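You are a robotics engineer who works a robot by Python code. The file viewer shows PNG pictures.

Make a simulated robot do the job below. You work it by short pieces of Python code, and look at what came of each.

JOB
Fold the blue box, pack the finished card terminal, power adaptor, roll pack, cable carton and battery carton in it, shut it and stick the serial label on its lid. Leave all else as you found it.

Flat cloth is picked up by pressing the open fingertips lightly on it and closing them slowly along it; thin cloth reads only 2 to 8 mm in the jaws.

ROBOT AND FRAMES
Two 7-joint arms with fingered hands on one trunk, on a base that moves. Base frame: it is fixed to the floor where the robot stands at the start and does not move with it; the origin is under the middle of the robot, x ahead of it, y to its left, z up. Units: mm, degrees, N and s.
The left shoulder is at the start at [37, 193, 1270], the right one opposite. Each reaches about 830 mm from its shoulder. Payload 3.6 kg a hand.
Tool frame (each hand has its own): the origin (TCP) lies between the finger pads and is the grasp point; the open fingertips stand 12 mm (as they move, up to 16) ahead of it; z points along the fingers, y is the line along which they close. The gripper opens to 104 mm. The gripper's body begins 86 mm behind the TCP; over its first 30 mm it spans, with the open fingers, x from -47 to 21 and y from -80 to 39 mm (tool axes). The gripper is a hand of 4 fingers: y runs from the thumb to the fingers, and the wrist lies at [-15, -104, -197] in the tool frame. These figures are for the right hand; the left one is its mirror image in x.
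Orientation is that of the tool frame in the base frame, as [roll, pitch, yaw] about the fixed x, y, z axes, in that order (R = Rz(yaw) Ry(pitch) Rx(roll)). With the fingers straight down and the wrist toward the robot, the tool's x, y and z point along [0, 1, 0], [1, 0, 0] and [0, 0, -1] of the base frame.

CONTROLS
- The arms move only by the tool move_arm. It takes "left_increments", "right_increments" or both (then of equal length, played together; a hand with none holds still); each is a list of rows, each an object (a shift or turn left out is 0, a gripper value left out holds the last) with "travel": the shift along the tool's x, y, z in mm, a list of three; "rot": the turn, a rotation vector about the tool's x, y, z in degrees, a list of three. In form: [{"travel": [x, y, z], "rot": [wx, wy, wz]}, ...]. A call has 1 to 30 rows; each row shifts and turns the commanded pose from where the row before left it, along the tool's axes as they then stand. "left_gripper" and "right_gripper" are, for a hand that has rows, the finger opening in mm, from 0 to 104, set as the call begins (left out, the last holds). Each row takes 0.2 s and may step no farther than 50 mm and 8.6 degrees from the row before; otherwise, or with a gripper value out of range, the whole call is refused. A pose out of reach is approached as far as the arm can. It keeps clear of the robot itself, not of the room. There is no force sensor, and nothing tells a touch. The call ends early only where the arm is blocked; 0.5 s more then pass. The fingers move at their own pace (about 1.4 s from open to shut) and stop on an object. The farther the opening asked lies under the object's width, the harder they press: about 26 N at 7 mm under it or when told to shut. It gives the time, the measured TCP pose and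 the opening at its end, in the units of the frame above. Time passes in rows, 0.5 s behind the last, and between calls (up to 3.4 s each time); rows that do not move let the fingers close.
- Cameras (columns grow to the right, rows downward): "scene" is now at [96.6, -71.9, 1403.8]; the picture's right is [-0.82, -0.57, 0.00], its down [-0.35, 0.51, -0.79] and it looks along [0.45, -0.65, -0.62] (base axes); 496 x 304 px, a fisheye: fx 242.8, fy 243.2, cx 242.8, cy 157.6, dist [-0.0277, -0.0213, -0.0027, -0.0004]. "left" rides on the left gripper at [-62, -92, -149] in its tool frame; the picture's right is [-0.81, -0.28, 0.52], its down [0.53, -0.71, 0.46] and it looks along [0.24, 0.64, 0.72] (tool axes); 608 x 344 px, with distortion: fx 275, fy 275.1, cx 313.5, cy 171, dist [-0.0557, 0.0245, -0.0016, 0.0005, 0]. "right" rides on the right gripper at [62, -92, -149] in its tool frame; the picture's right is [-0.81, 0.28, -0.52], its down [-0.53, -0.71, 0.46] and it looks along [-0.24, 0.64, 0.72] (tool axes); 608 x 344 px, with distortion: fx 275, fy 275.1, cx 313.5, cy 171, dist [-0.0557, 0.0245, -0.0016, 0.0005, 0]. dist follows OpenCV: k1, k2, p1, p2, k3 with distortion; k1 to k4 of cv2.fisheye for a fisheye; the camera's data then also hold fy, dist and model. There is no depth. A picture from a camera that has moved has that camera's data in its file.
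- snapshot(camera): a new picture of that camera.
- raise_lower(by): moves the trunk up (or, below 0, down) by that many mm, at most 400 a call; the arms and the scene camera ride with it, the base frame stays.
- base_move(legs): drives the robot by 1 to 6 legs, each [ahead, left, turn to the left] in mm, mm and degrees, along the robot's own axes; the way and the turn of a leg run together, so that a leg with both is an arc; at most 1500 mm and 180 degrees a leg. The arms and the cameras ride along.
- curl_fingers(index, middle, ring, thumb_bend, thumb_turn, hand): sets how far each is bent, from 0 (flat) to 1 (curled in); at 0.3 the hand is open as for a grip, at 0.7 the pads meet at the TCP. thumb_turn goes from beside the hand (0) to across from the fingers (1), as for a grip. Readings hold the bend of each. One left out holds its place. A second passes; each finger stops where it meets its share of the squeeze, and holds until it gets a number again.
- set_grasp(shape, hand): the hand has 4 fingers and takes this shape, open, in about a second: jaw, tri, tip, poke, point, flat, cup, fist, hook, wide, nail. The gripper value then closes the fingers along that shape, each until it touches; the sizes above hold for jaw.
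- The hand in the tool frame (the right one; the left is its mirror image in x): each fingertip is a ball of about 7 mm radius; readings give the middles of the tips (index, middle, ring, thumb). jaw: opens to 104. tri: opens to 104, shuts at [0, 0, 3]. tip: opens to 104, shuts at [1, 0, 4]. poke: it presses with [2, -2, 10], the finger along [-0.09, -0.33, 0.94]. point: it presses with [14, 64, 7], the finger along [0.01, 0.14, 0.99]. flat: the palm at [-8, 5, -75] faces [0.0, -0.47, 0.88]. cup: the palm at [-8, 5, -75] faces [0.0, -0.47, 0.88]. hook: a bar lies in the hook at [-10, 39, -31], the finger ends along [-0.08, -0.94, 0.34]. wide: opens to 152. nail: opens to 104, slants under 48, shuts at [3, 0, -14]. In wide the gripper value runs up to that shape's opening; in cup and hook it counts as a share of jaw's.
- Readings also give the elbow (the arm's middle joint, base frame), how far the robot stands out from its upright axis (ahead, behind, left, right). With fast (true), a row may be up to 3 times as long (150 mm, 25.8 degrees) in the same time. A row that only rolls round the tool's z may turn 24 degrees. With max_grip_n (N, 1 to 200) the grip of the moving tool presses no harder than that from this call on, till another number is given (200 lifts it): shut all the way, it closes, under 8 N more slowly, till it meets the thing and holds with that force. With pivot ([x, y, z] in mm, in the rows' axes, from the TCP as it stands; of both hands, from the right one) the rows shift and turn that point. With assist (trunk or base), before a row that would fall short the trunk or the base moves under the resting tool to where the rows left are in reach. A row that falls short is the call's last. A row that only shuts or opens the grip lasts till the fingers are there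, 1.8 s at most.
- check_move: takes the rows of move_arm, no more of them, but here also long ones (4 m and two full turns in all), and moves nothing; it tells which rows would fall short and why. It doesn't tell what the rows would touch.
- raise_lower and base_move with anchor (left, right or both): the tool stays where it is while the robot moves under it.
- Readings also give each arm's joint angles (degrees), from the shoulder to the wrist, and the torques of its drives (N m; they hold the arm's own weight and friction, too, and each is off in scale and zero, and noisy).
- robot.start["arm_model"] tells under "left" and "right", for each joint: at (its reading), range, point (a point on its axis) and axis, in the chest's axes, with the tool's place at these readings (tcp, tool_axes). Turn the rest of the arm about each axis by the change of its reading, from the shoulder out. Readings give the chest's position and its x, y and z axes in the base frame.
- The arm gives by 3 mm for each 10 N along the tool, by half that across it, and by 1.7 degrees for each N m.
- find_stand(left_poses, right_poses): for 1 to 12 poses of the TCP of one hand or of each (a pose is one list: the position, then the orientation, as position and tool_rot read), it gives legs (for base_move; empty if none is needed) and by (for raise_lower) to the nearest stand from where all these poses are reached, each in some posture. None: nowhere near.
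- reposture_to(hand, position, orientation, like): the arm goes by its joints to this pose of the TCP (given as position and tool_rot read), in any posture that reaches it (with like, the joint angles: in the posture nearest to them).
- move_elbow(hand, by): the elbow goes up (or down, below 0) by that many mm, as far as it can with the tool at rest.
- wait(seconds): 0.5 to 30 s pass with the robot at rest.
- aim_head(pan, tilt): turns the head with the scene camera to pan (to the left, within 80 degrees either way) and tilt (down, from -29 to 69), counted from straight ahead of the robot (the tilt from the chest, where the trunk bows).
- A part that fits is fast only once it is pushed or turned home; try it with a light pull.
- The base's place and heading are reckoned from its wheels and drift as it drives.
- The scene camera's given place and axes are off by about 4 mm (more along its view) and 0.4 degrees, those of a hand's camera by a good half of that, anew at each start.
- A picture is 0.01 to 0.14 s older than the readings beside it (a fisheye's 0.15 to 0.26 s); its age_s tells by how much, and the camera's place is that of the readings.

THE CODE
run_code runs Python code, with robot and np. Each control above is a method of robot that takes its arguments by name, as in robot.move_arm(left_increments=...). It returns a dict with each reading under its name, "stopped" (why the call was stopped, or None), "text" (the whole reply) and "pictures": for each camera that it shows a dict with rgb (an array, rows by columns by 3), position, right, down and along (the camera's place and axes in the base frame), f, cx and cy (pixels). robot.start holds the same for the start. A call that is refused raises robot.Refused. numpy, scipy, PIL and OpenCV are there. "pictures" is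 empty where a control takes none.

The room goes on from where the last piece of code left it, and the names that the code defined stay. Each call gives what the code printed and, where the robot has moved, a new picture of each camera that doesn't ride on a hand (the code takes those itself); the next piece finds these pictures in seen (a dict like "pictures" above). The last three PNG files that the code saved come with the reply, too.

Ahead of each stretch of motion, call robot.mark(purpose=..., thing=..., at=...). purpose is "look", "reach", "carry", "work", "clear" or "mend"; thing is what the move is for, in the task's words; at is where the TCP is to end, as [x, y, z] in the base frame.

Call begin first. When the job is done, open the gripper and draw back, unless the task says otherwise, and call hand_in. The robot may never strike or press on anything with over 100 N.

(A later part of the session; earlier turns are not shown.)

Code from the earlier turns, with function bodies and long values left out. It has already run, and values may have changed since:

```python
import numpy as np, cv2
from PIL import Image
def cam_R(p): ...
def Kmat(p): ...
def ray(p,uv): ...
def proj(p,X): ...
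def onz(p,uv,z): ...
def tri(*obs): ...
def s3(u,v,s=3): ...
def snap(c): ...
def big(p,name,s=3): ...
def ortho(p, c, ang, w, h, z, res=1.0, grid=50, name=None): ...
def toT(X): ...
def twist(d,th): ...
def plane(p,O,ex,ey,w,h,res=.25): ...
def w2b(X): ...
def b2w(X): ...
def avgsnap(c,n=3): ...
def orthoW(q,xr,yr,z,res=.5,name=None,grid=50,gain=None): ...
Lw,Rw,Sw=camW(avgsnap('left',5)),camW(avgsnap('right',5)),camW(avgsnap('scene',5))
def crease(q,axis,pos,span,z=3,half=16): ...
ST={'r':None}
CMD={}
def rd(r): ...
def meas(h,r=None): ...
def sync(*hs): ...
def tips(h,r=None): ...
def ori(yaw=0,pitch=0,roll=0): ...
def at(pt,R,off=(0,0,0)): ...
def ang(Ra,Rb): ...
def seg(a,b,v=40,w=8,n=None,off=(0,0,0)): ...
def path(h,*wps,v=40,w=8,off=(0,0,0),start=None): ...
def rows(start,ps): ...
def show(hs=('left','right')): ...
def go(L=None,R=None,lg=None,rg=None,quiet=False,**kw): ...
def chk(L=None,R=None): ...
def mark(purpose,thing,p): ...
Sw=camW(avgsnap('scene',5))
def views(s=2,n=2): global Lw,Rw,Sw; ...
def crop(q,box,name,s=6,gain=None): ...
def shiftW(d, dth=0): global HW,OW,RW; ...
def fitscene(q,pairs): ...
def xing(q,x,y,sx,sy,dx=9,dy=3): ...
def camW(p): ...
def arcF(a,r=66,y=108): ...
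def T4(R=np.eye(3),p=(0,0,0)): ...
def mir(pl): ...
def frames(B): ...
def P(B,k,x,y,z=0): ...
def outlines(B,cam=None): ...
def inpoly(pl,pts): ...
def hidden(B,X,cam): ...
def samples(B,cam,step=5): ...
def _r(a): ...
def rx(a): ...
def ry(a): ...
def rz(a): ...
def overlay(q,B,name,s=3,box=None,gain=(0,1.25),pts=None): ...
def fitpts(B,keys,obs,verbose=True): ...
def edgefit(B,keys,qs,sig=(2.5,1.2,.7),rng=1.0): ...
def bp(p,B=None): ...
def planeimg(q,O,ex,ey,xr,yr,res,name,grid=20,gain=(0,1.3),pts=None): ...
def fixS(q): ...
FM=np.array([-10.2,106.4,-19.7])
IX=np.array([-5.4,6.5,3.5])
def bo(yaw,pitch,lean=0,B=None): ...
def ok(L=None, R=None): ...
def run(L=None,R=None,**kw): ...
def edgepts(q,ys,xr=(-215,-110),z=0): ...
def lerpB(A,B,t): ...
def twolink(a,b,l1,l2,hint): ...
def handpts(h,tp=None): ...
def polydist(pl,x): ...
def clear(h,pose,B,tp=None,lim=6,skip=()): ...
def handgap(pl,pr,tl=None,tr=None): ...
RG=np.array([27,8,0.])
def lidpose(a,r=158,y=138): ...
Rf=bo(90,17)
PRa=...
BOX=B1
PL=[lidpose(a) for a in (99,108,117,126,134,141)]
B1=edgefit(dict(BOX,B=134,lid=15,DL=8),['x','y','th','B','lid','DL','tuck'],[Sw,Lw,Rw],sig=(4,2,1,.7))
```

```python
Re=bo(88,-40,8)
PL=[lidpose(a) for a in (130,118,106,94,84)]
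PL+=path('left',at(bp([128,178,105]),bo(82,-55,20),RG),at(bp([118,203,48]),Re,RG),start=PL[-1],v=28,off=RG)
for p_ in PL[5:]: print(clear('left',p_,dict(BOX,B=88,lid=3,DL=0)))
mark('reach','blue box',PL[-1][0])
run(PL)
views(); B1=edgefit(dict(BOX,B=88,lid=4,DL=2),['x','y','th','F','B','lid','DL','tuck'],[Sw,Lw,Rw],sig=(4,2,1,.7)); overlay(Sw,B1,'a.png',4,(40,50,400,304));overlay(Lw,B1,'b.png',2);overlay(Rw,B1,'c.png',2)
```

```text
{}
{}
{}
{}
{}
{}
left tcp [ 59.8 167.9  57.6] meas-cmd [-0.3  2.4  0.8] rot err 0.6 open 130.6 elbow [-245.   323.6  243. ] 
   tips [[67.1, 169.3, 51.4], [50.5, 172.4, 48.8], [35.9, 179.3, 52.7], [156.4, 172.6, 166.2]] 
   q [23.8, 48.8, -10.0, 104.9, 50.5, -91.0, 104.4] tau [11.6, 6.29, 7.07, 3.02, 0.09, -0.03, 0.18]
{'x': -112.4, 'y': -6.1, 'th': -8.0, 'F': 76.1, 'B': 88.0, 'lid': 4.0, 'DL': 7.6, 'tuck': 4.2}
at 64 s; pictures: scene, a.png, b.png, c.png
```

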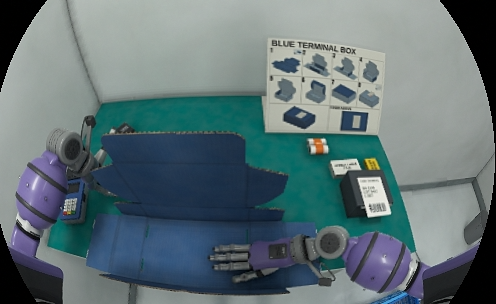

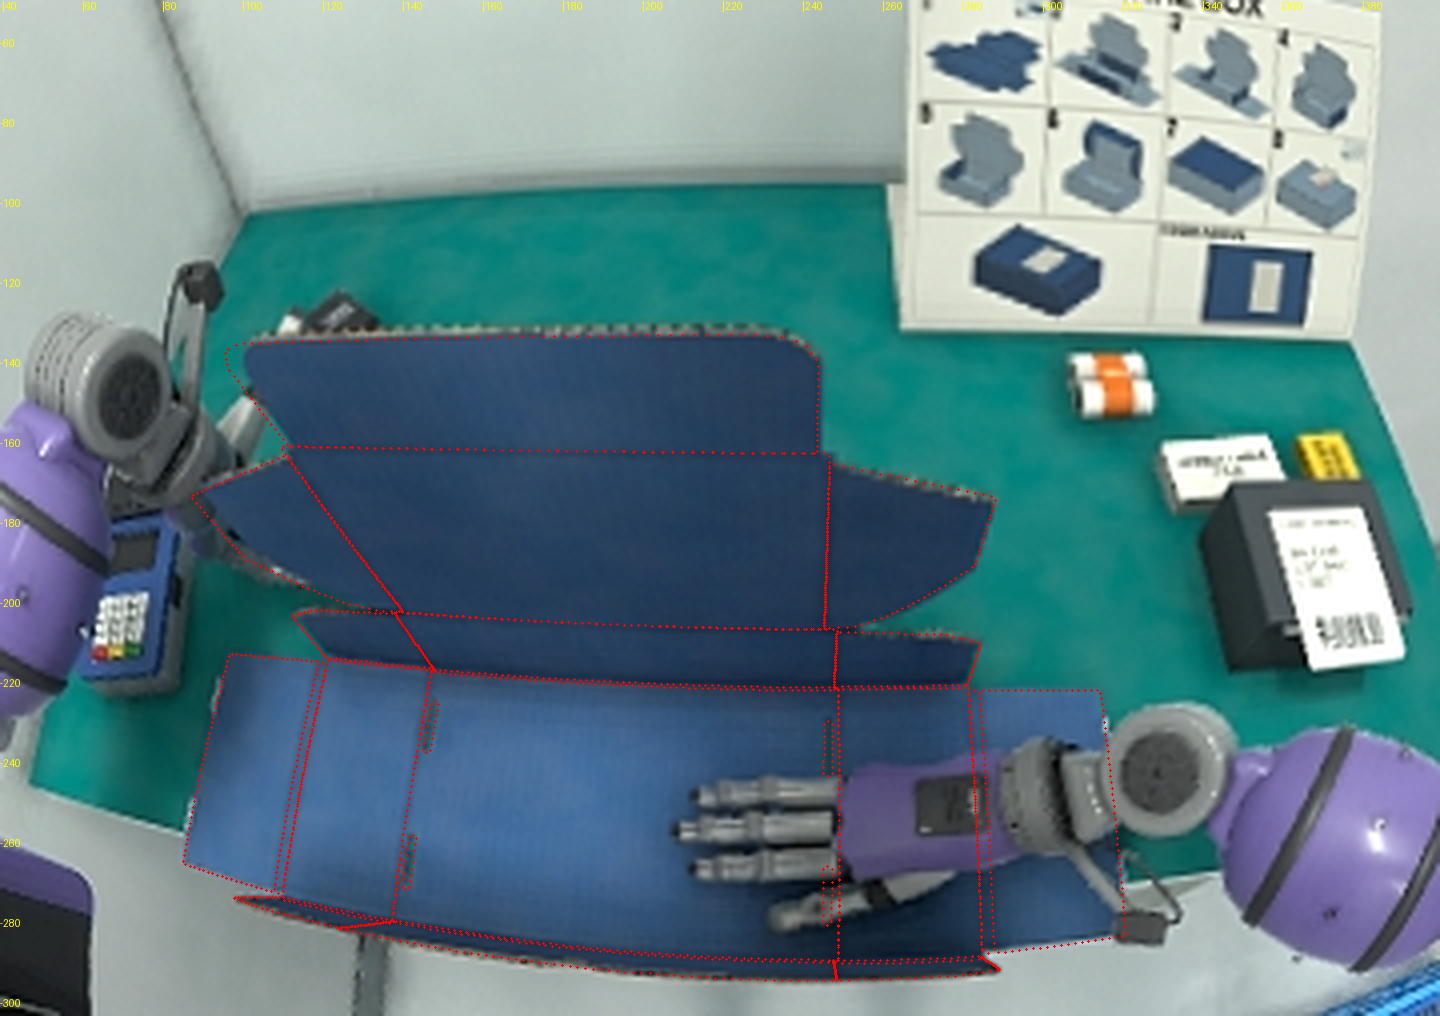

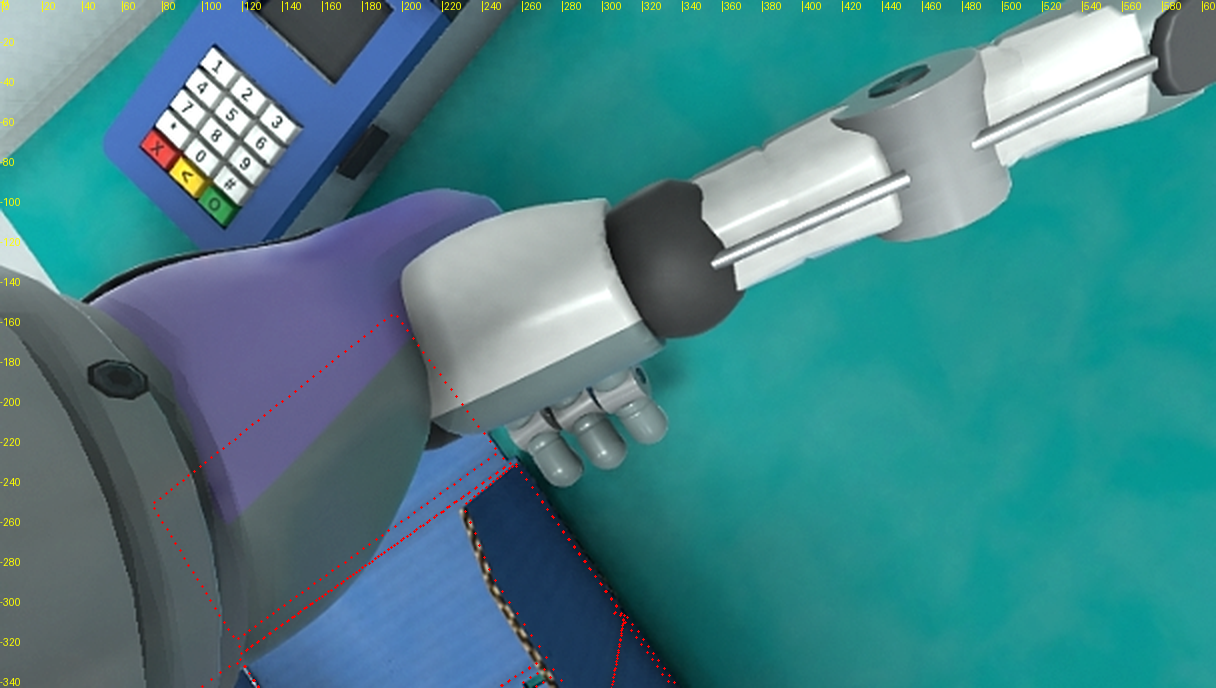

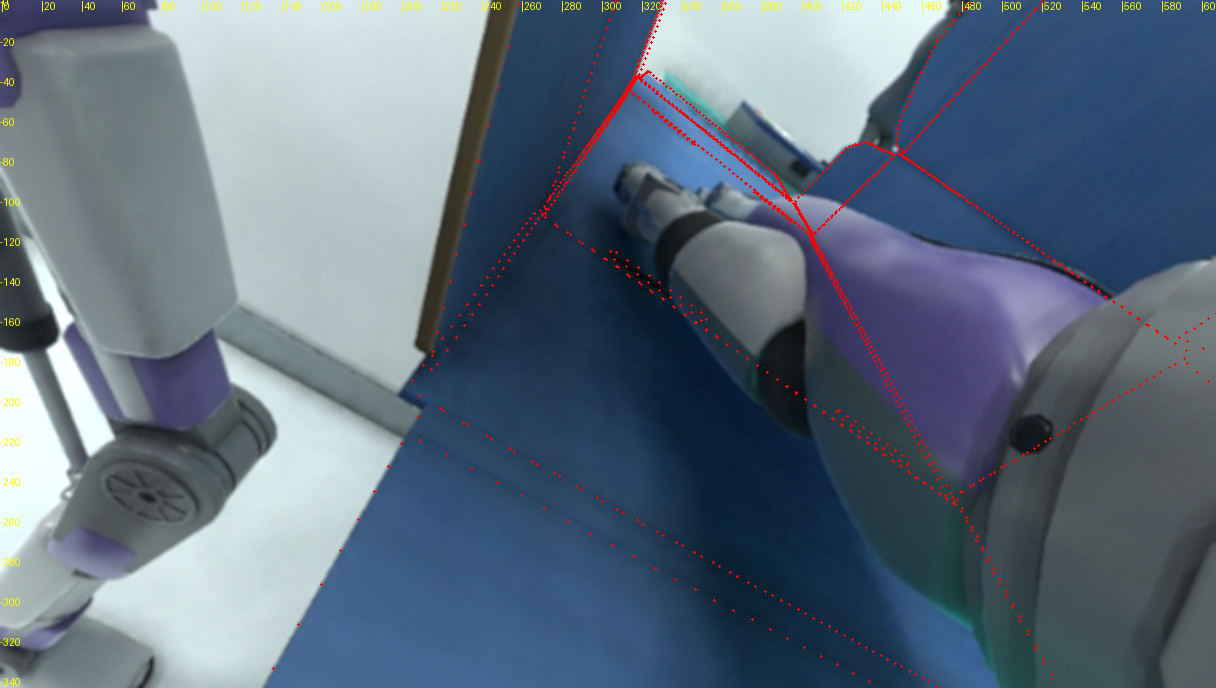

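```python
BOX=dict(B1,tuck=0)
TL4=[[-5.6,6.6,3.6],[11,7,4],[27,8,0],[-5.8,-3.2,-40.8]]
def touchpose(B,k,r,h,R,tp,side=-1,fing=(0,1,2),ref=1,gap=0):
    # pose in which finger ref lies over (r,h) of panel k and the nearest tip touches its outer (side=-1) face
    T=frames(B)[k]; n=T[:3,2]*side; tp=np.array(tp,float); w=tp@R.T
    p=(T@[r,h,0,1])[:3]-w[ref]; d=min((p+w[i]-T[:3,3])@n for i in fing)
    return (p+n*(8.5+gap-d),R)
def earB(a,gap=0):
    yaw=np.interp(a,[0,45,90,135],[78,90,105,125]); lean=np.interp(a,[0,60,135],[10,22,25]); pitch=np.interp(a,[0,135],[-42,-38])
    ref=2 if a<70 else 1
    return touchpose(dict(BOX,BL=a),'BL',np.interp(a,[0,69,70,135],[70,70,58,58]),-np.interp(a,[0,69,70,135],[42,42,46,46]),bo(yaw,pitch,lean),TL4,ref=ref,gap=gap)
for a in range(0,136,15):
    p_=earB(a); print(a,p_[0],clear('left',p_,dict(BOX,BL=a),TL4,lim=8))
def earF(a,gap=0):
    yaw=np.interp(a,[0,45,90,135],[112,102,88,68]); pitch=-40
    return touchpose(dict(BOX,FL=a),'FL',np.interp(a,[0,60,135],[66,62,56]),46,bo(yaw,pitch,8),TL4,ref=0 if a<80 else 1,gap=gap)
for a in range(0,136,15):
    p_=earF(a); print(a,p_[0],clear('left',p_,dict(BOX,FL=a,BL=88),TL4,lim=8))
```

```text
0 [ 33.1 163.9  52.8] {'ring2/BL': 0, 'ringT/BL': 0}
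15 [ 15.2 167.9  54.8] {'ring2/BL': 2, 'ringT/BL': 0, 'thumb1/DL': 1, 'thumb2/DL': 5}
30 [ -2.8 167.3  56.8] {'ring2/BL': 4, 'ringT/BL': 0, 'thumb1/DL': -4, 'thumb2/DL': 0}
45 [-19.7 162.1  58.7] {'ring2/BL': 6, 'ringT/BL': 0}
60 [-34.3 153.2  60.5] {'middleT/BL': 6, 'ring2/BL': 8, 'ringT/BL': 0}
75 [-48.3 142.3  60.6] {'middleT/BL': 4, 'ringT/BL': 0}
90 [-55.7 126.8  60.9] {'indexT/BL': 5, 'middleT/BL': 1, 'ringT/BL': 0}
105 [-58.2 112.   60.9] {'indexT/BL': 2, 'middleT/BL': 0, 'ringT/BL': 1}
120 [-56.6  98.1  60.8] {'indexT/BL': 0, 'middleT/BL': 0, 'ringT/BL': 3}
135 [-52.4  86.5  60.5] {'indexT/BL': 0, 'middleT/BL': 2, 'ringT/BL': 7}
0 [-195.5  198.9   50.4] {'index2/FL': 2, 'indexT/FL': 0}
15 [-179.5  195.8   54.5] {'index2/FL': 5, 'indexT/FL': 0}
30 [-165.   188.7   58.4] {'index2/FL': 7, 'indexT/FL': 0}
45 [-153.1  178.1   61.7] {'indexT/FL': 0}
60 [-144.6  165.    64.3] {'indexT/FL': 0, 'middleT/FL': 6}
75 [-140.   150.2   65.9] {'indexT/FL': 0, 'middleT/FL': 4}
90 [-123.1  132.7   69.5] {'indexT/FL': 0, 'middleT/FL': 1, 'ringT/FL': 5}
105 [-126.9  115.8   69.2] {'indexT/FL': 2, 'middleT/FL': 0, 'ringT/FL': 2}
120 [-133.9  101.7   68. ] {'indexT/FL': 5, 'middleT/FL': 1, 'ringT/FL': 0}
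135 [-142.4   90.9   66.4] {'middleT/FL': 3, 'ringT/FL': 0}
at 64 s; pictures: none, as the robot has not moved
```

```python
def earB(a,gap=0):
    yaw=np.interp(a,[0,45,90,135],[80,90,108,132]); lean=np.interp(a,[0,60,135],[10,22,24]); pitch=np.interp(a,[0,45,135],[-54,-54,-38])
    return touchpose(dict(BOX,BL=a),'BL',71,-43,bo(yaw,pitch,lean),TL4,ref=2,gap=gap)
def earF(a,gap=0):
    yaw=np.interp(a,[0,45,90,135],[108,98,82,58]); pitch=-46
    return touchpose(dict(BOX,FL=a),'FL',np.interp(a,[0,135],[66,71]),46,bo(yaw,pitch,0),TL4,ref=0,gap=gap)
for a in (0,15,30,45,135): print(a,clear('left',earB(a),dict(BOX,BL=a),TL4,lim=8))
PB=path('left',earB(0,4),v=14)+[earB(a) for a in np.linspace(10,135,10)]
PB2=[earB(a,3) for a in (120,102,84,70)]
PF0=path('left',at(bp([-40,228,52]),bo(100,-46,10),IX),at(bp([-112,232,48]),bo(106,-46,2),IX),earF(0,8),start=PB2[-1],v=35,off=IX)
PF=[earF(a) for a in np.linspace(6,135,10)]
for p_ in PF0: print(clear('left',p_,dict(BOX,BL=88),TL4,lim=5))
print(ok(PB+PB2+PF0+PF))
```

```text
0 {'ring2/BL': 1, 'ringT/BL': 0}
15 {'ring2/BL': 3, 'ringT/BL': 0}
30 {'ring2/BL': 5, 'ringT/BL': 0}
45 {'ring2/BL': 7, 'ringT/BL': 0}
135 {'indexT/BL': 0, 'middleT/BL': 0, 'ringT/BL': 4}
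{}
{}
{}
{}
{}
{}
{}
{}
{}
True
at 64 s; pictures: scene
```

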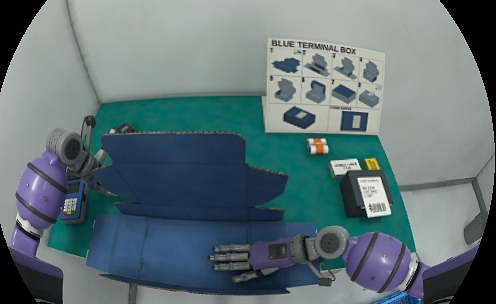

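```python
mark('work','blue box',PB[-1][0])
r=rd(robot.curl_fingers(thumb_bend=1.0,thumb_turn=1.0,hand='left')); print(r['left_bend'],r['left_fingertips'])
n0=len(path('left',earB(0,4),v=14))
r=go(PB[:n0]+[PB[n0-1]]*2,quiet=True); print(r['left_bend'],r['left_fingertips'])
if r['left_bend'][4]<.8: r=rd(robot.wait(seconds=0.8)); print(r['left_bend'],r['left_fingertips'])
go(PB[n0:]); views(n=1); B1=edgefit(dict(BOX,BL=133),['BL','B','lid'],[Sw,Lw,Rw]); overlay(Lw,B1,'d.png',2)
go(PB2)
views(); B1=edgefit(dict(BOX,BL=88),['x','y','th','F','B','lid','BL'],[Sw,Lw,Rw],sig=(4,2,1,.7)); overlay(Sw,B1,'a.png',4,(40,50,400,304));overlay(Lw,B1,'b.png',2);Image.open('d.png').save('c.png')
```

```text
[0.7, 0.7, 0.71, 0.93, 0.22] [[-6.0, 6.6, 3.7], [11.0, 6.7, 4.0], [26.0, 6.0, -3.2], [-48.7, 29.6, -37.6]]
[0.7, 0.7, 0.71, 1.0, 0.19] [[-6.0, 6.6, 3.7], [11.0, 6.7, 4.0], [26.0, 6.0, -3.2], [-34.3, 39.2, -43.8]]
[0.7, 0.7, 0.71, 1.0, 0.19] [[-6.0, 6.6, 3.7], [11.0, 6.7, 4.0], [26.0, 6.0, -3.2], [-34.3, 39.2, -43.8]]
left tcp [-50.5  89.1  61.7] meas-cmd [-1.1  1.2  0.8] rot err 0.3 open 49.3 elbow [-436.5  195.8  173.3] 
   tips [[-44.6, 94.5, 56.3], [-57.5, 84.8, 51.0], [-72.6, 79.5, 49.9], [-57.2, 156.7, 65.8]] 
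   q [-12.5, 14.6, 4.6, 140.4, 13.4, -86.3, 139.5] tau [1.84, 2.14, 3.76, 4.16, 0.42, 0.14, 0.14]
{'BL': 131.5, 'B': 86.8, 'lid': 4.9}
Traceback (most recent call last):
  File "code50", line 8, in <module>
    go(PB2)
    ~~^^^^^
  File "code9", line 53, in go
    r=rd(robot.move_arm(**a))
         ~~~~~~~~~~~~~~^^^^^
Refused: row 2 steps farther than a row can; nothing moved
at 70 s; pictures: scene, b.png, c.png, d.png
```

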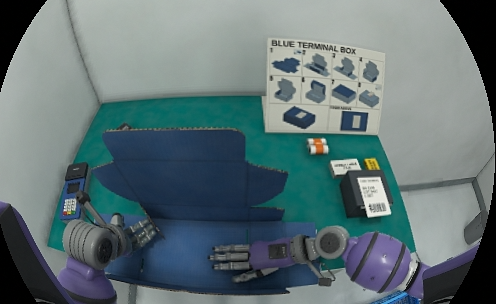

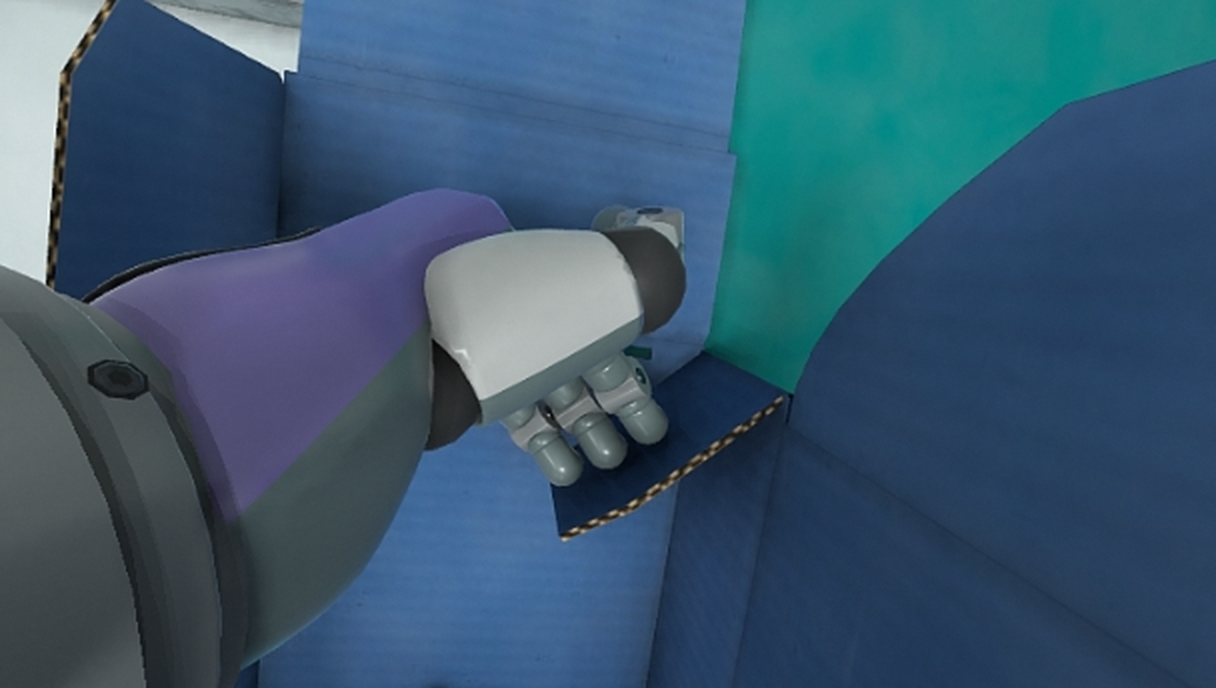

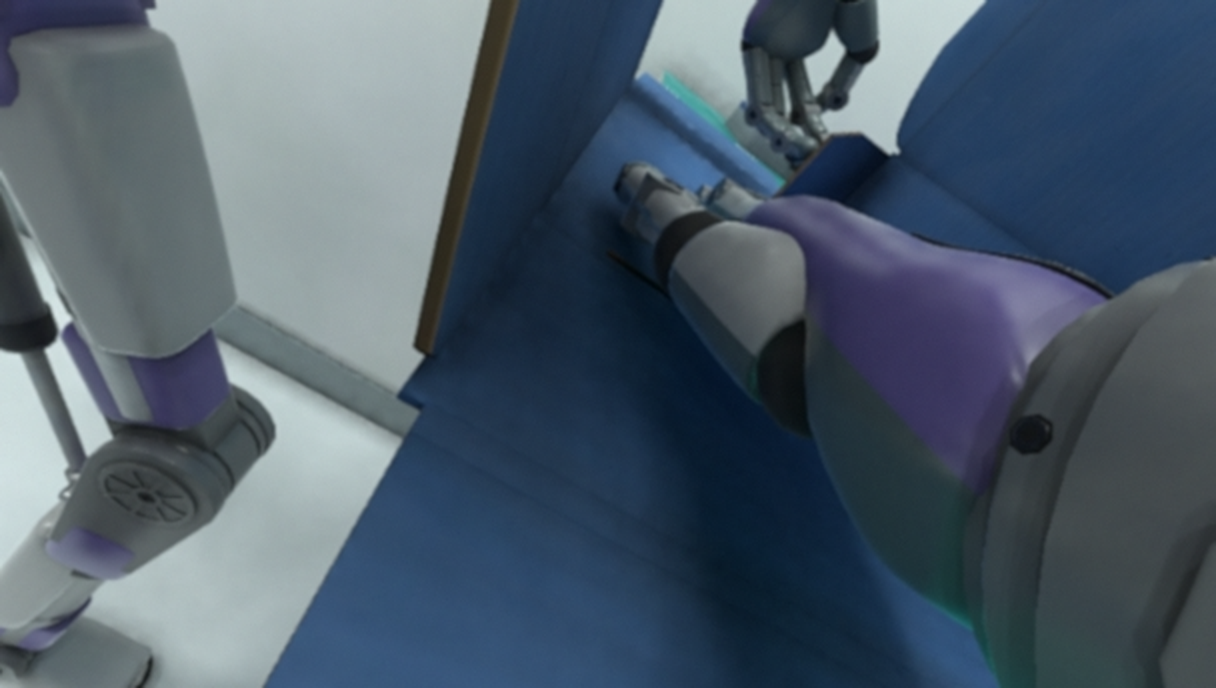

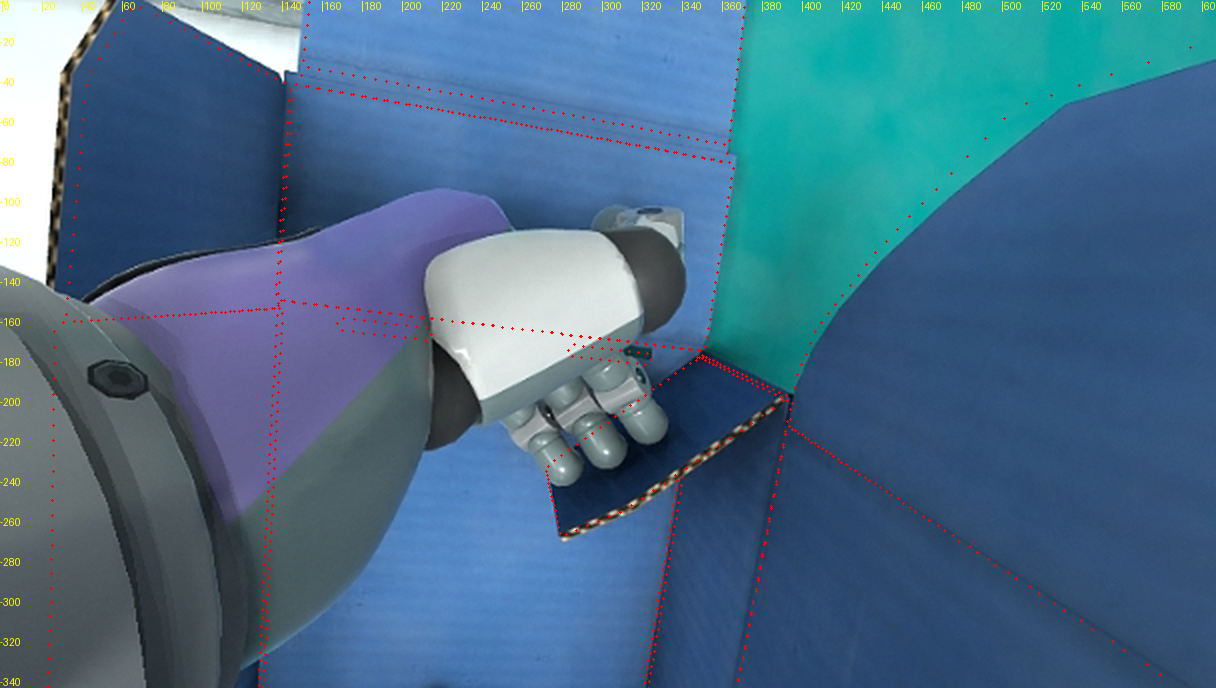

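```python
def densify(L,R):
    n=max(len(L or []),len(R or [])); H={}
    for h,X in (('left',L),('right',R)):
        if X: H[h]=[CMD[h]]+[x[:2] for x in X+[X[-1]]*(n-len(X))]
    out={h:[] for h in H}
    for i in range(n):
        k=max(int(np.ceil(max(np.linalg.norm(X[i+1][0]-X[i][0])/49,ang(X[i][1],X[i+1][1])/8.5,1e-3))) for X in H.values())
        for h,X in H.items(): out[h]+=seg(X[i],X[i+1],n=k)
    return out.get('left'),out.get('right')
_go=go
def go(L=None,R=None,**kw): return _go(*densify(L,R),**kw)
TL5=ST['r']['left_fingertips']
BOX=edgefit(dict(BOX,BL=131.5,B=87),['F','x','y','th','DL'],[Sw,Lw,Rw]); 
PB2=[earB(a,3) for a in (122,108,94,80)]
PF0=path('left',at(bp([-40,222,52]),bo(104,-46,10),IX),at(bp([-116,232,48]),bo(106,-46,2),IX),earF(0,8),start=PB2[-1],v=35,off=IX)
PF=[earF(a) for a in np.linspace(6,135,10)]
print([clear('left',p_,dict(BOX,BL=88),TL5,lim=4) for p_ in PF0]); print([clear('left',earF(a),dict(BOX,BL=88,FL=a),TL5,lim=4,skip=('indexT','middleT','ringT')) for a in range(0,136,15)])
```

```text
{'F': 75.3, 'x': -112.4, 'y': -3.6, 'th': -8.0, 'DL': 1.6}
[{}, {}, {}, {}, {'ringT/FL': 0}, {}, {}, {}, {}]
[{'index2/FL': 1}, {'index2/FL': 3}, {}, {}, {}, {}, {}, {}, {'thumbT/BL': 2}, {'thumbT/BL': 3}]
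at 70 s; pictures: none, as the robot has not moved
```

```python
PF0=path('left',at(bp([-30,232,52]),bo(104,-46,10),IX),at(bp([-112,238,48]),bo(106,-46,2),IX),earF(0,8),start=PB2[-1],v=35,off=IX)
print([clear('left',p_,dict(BOX,BL=88),TL5,lim=4) for p_ in PF0])
PF2=[earF(a,3) for a in (120,104,88,74)]
mark('work','blue box',PF[-1][0])
run(PB2+PF0+PF+PF2)
views(); B1=edgefit(dict(BOX,BL=86,FL=86),['x','y','th','F','B','lid','BL','FL'],[Sw,Lw,Rw],sig=(4,2,1,.7)); overlay(Sw,B1,'a.png',4,(40,50,400,304));overlay(Lw,B1,'b.png',2);overlay(Rw,B1,'c.png',2)
```

```text
[{}, {}, {}, {}, {}, {}, {}, {}, {}]
left tcp [-132.9  162.1   69.3] meas-cmd [0.1 3.  0.1] rot err 0.6 open 49.0 elbow [-390.3  364.8  292.6] 
   tips [[-127.4, 164.9, 61.7], [-143.4, 165.9, 61.7], [-157.3, 172.8, 66.0], [-87.4, 212.6, 72.6]] 
   q [-23.1, 52.3, 18.7, 134.2, 59.5, -89.0, 111.0] tau [1.67, 4.67, 6.54, 2.99, 0.35, -0.13, 0.24]
{'x': -110.2, 'y': -4.8, 'th': -8.4, 'F': 78.1, 'B': 83.3, 'lid': 5.3, 'BL': 88.1, 'FL': 85.3}
at 76 s; pictures: scene, a.png, b.png, c.png
```

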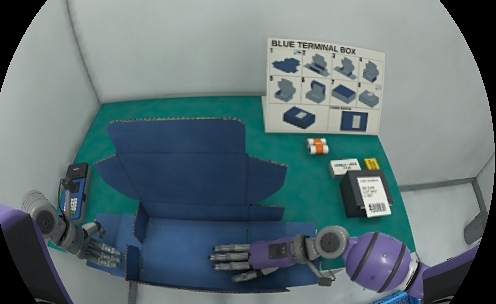

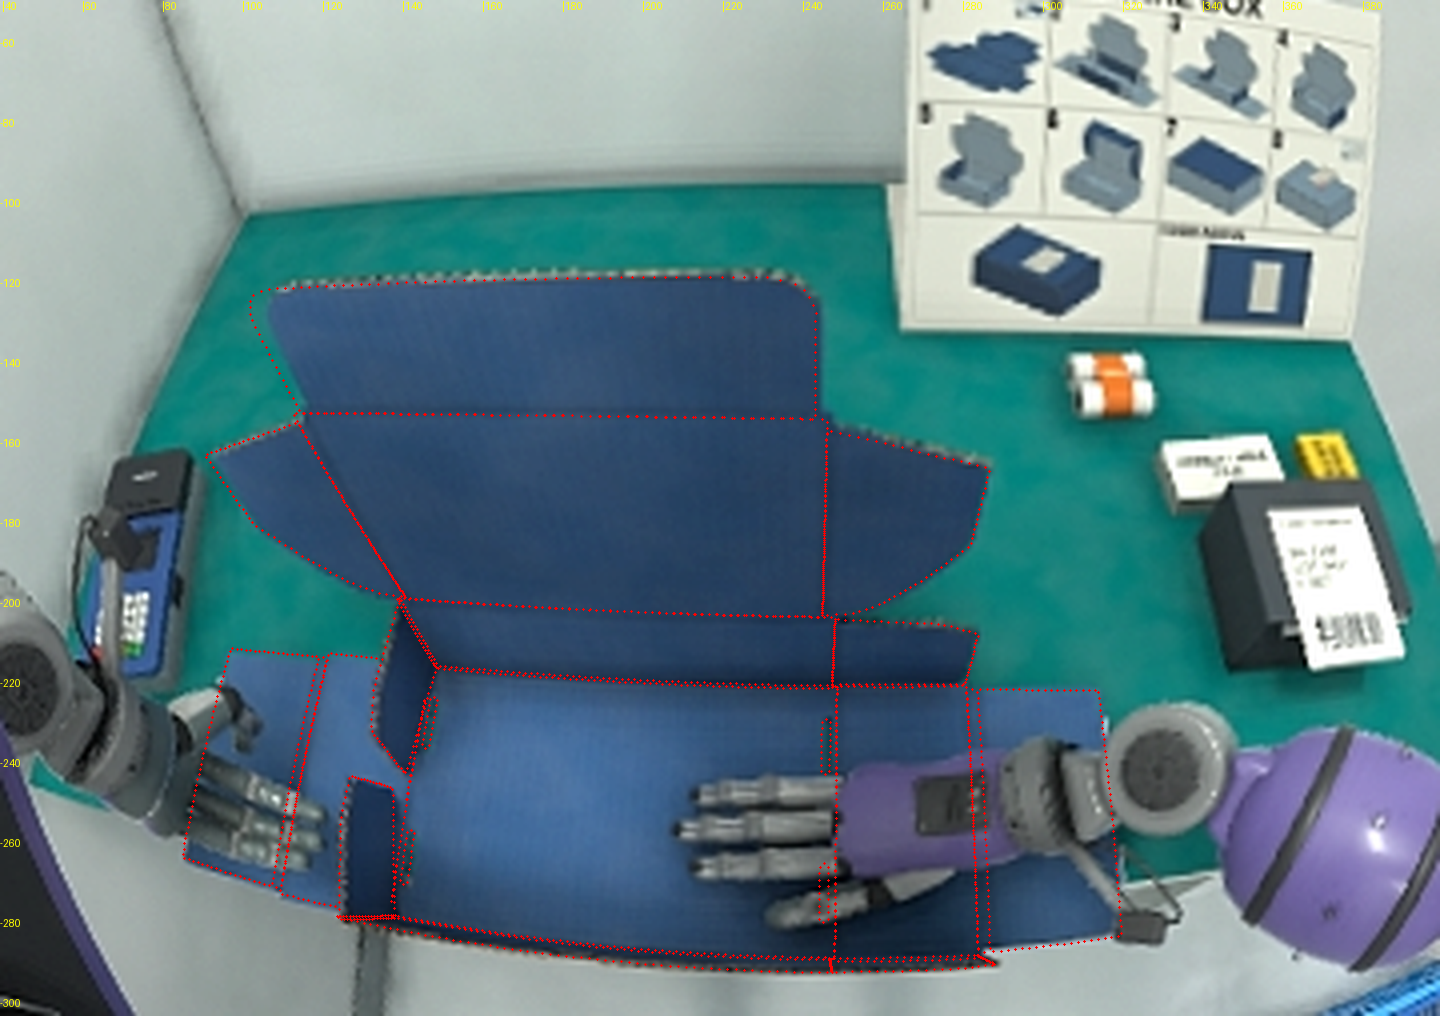

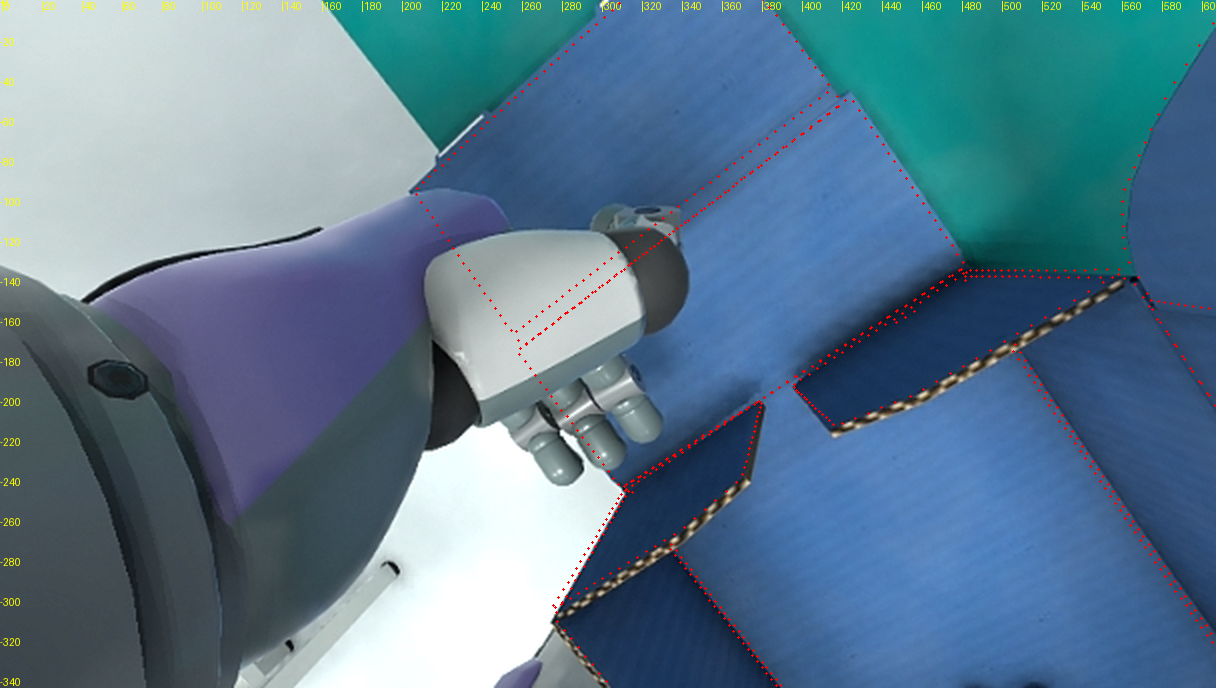

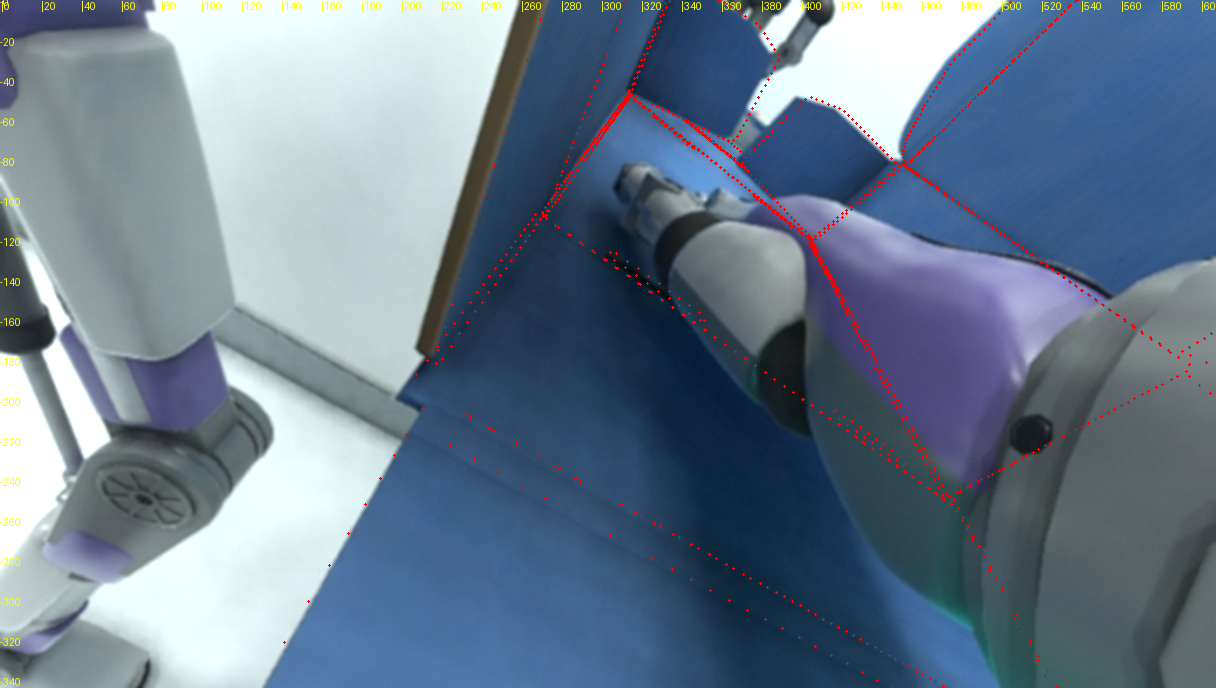

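```python
BOX=B1
def sideB(a,phi,s='L',B=None): return dict(B or BOX,**{'O'+s:a,'S'+s:phi/2,'I'+s:phi/2})
def sideL(a,phi,gap=0):
    u=a+max(phi-18,0)
    yaw=np.interp(u,[0,60,160,252],[96,90,85,72]); lean=np.interp(u,[0,40,252],[12,8,0]); slant=np.interp(phi,[0,70,100,135,160,180],[62,62,45,20,0,-14])
    return touchpose(sideB(a,phi),'IL',np.interp(phi,[0,150,180],[58,58,60]),np.interp(u,[8,45],[55,18]),bo(yaw,15-slant,lean),TL4,ref=1,gap=gap)
sched=[(8,4),(16,8),(27,12),(38,15),(49,18),(60,18),(71,18),(81,18),(90,20),(90,36),(90,52),(90,68),(90,84),(90,98),(90,112),(90,125),(90,137),(90,148),(90,158),(90,167),(90,174),(90,180)]
for a,phi in sched:
    p_=sideL(a,phi); print(a,phi,p_[0],clear('left',p_,dict(sideB(a,phi),BL=90,FL=90),TL4,lim=5,skip=('indexT','middleT','ringT')),handgap(p_,meas('right'),TL4)[0])
R0_=bo(97,-47,12)
PS0=path('left',at(bp([-62,250,55]),bo(92,-46,6),IX),at(bp([-76,312,30]),R0_,IX),off=IX)
PS1=[at(bp(p_),R0_,IX) for p_ in ([-75,318,5],[-74.5,314,-12],[-74,300,-15],[-74,290,-13],[-74,287,-2],[-73,285,10],[-66,282,20])]
print([clear('left',p_,BOX,TL4,lim=3) for p_ in PS0+PS1])
print(ok(PS0+PS1+[sideL(*x) for x in sched]))
```

```text
8 4 [-114.6  277.4   24.3] {'index2/IL': -1, 'middle2/IL': -3, 'ring2/IL': 5} 314
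16 8 [-107.2  271.7   49.3] {'index2/IL': 2, 'middle2/IL': 1} 310
27 12 [-98.  257.7  80. ] {'index2/IL': 5, 'middle2/IL': 4} 302
38 15 [-89.7 237.8 106.2] {} 290
49 18 [-86.2 213.5 127.6] {} 275
60 18 [-89.7 189.4 142.2] {} 259
71 18 [-93.5 162.9 151.9] {} 240
81 18 [-97.2 137.8 156.1] {} 222
90 20 [-100.9  112.9  155.8] {} 202
90 36 [-103.2   96.6  149.9] {} 186
90 52 [-105.2   82.4  139.9] {} 169
90 68 [-106.8   71.4  126.5] {} 152
90 84 [-108.    63.3  110.4] {} 136
90 98 [-108.7   59.7   95. ] {'index2/IL': 5, 'ring2/IL': 4} 125
90 112 [-109.    59.4   79.3] {'index2/IL': 5, 'ring2/IL': 3} 117
90 125 [-108.9   62.2   65.2] {'index2/IL': 4, 'middle2/IL': 5, 'ring2/IL': 1} 115
90 137 [-108.5   66.9   53.7] {'ring1/IL': 4, 'ring2/IL': 1} 102
90 148 [-107.9   72.9   44.2] {'ring1/IL': 3, 'ring2/IL': 0} 87
90 158 [-107.3   79.5   36. ] {'ring1/IL': 1, 'ring2/IL': 0} 76
90 167 [-106.5   86.5   29.7] {'ring1/IL': -1, 'ring1/SL': 5, 'ring2/IL': -1} 70
90 174 [-105.8   92.5   25.6] {'ring1/FL': 3, 'ring1/IL': -3, 'ring1/SL': 4, 'ring2/FL': 3, 'ring2/IL': -3} 69
90 180 [-105.2   98.1   22.6] {'ring1/FL': 0, 'ring1/IL': -4, 'ring1/OL': 3, 'ring1/SL': 3, 'ring2/FL': 0, 'ring2/IL': -4, 'ring2/OL': 3} 63
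[{}, {}, {}, {}, {}, {}, {}, {}, {}, {'index2/IL': -8, 'indexT/IL': -6, 'middle2/IL': 2, 'middleT/IL': 2}, {'index2/IL': 1, 'indexT/IL': 0, 'middleT/IL': 0}, {}]
left hand would fall short: row 19, 20, 22, 23, 24, 26, 27, 28, 29, 30 (row 19: joint 4 at its end (1 is at the shoulder); short by 6.0 mm and 0.0 degrees; another posture of the arm reaches the last pose; with assist the robot looks for a place from which the rows are in reach) rows [np.int64(0), np.int64(1), np.int64(2), np.int64(3), np.int64(5), np.int64(6), np.int64(7), np.int64(8), np.int64(9), np.int64(10), np.int64(11), np.int64(13), np.int64(14), np.int64(15), np.int64(16), np.int64(17), np.int64(18), np.int64(19), np.int64(20), np.int64(22), np.int64(23), np.int64(24), np.int64(25), np.int64(26), np.int64(27), np.int64(28), np.int64(30), np.int64(31), np.int64(32), np.int64(33)]
False
at 76 s; pictures: scene
```

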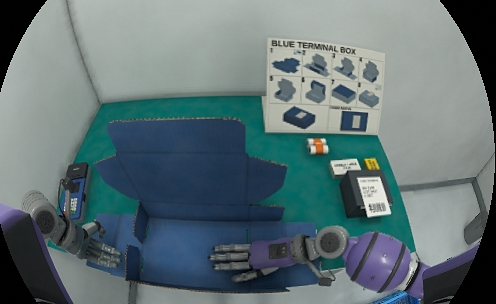

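```python
mark('reach','blue box',PS0[-1][0])
go(PS0)
r=rd(robot.curl_fingers(thumb_bend=0.6,thumb_turn=1.0,hand='left'))
mR=meas('right')
r=rd(robot.base_move(legs=[[-95,0,0]],anchor='both')); print(r['stopped'],r['stands out'],b2w([*r['robot x, y, heading'][:2],0]),r['robot x, y, heading'],r['left_bend']); show()
print(meas('right')[0]-mR[0]); sync('left')
views(); B1=edgefit(BOX,['x','y','th','F','B','lid','BL','FL'],[Sw,Lw,Rw],sig=(3,1.5,.7)); overlay(Sw,B1,'a.png',4,(40,50,400,304));overlay(Lw,B1,'b.png',2);overlay(Rw,B1,'c.png',2)
```

```text
left tcp [-147.3  314.1   37.1] meas-cmd [-0.7  0.6  1.2] rot err 0.6 open 48.6 elbow [-478.4  324.6  293.9] 
   tips [[-140.7, 317.3, 30.5], [-156.4, 315.8, 27.3], [-171.7, 320.6, 28.1], [-111.6, 371.7, 44.7]] 
   q [-37.2, 37.7, 43.4, 112.1, 69.6, -72.8, 75.4] tau [-2.47, 4.81, 7.67, 2.5, 0.44, 0.06, 0.24]
None [399.0, 260.0, 564.0, 431.0] [-482.5  -76.1 -820.4] [135.8, -410.4, -45.7] [0.7, 0.7, 0.71, 0.62, 1.0]
left tcp [-143.6  313.5   36.2] meas-cmd [2.9 0.1 0.3] rot err 0.5 open 14.7 elbow [-485.6  370.9  280. ] 
   tips [[-137.1, 316.8, 29.6], [-152.7, 315.3, 26.4], [-168.1, 320.0, 27.3], [-146.6, 297.0, 48.9]] 
   q [-20.8, 49.6, 29.8, 104.2, 68.2, -73.1, 85.0] tau [2.02, 6.48, 7.59, 2.3, 0.46, 0.03, 0.19]
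right tcp [-152.4 -140.6  -46.6] meas-cmd [0.6 4.5 7.3] rot err 2.6 open 0.2 elbow [-401.2 -437.1  193.8] 
   tips [[-153.7, -56.8, 7.9], [-129.5, -49.6, 7.5], [-108.2, -61.9, 9.2], [-187.7, -97.8, 16.2]] 
   q [33.1, 34.6, -49.7, 89.8, 93.0, -48.9, -78.5] tau [3.5, 6.99, 1.73, -0.34, -1.93, -0.25, 0.07]
[-0.1 -1.5  0.1]
{'x': -110.2, 'y': -6.0, 'th': -8.1, 'F': 79.0, 'B': 83.9, 'lid': 4.7, 'BL': 88.4, 'FL': 80.6}
at 82 s; pictures: scene, a.png, b.png, c.png
```

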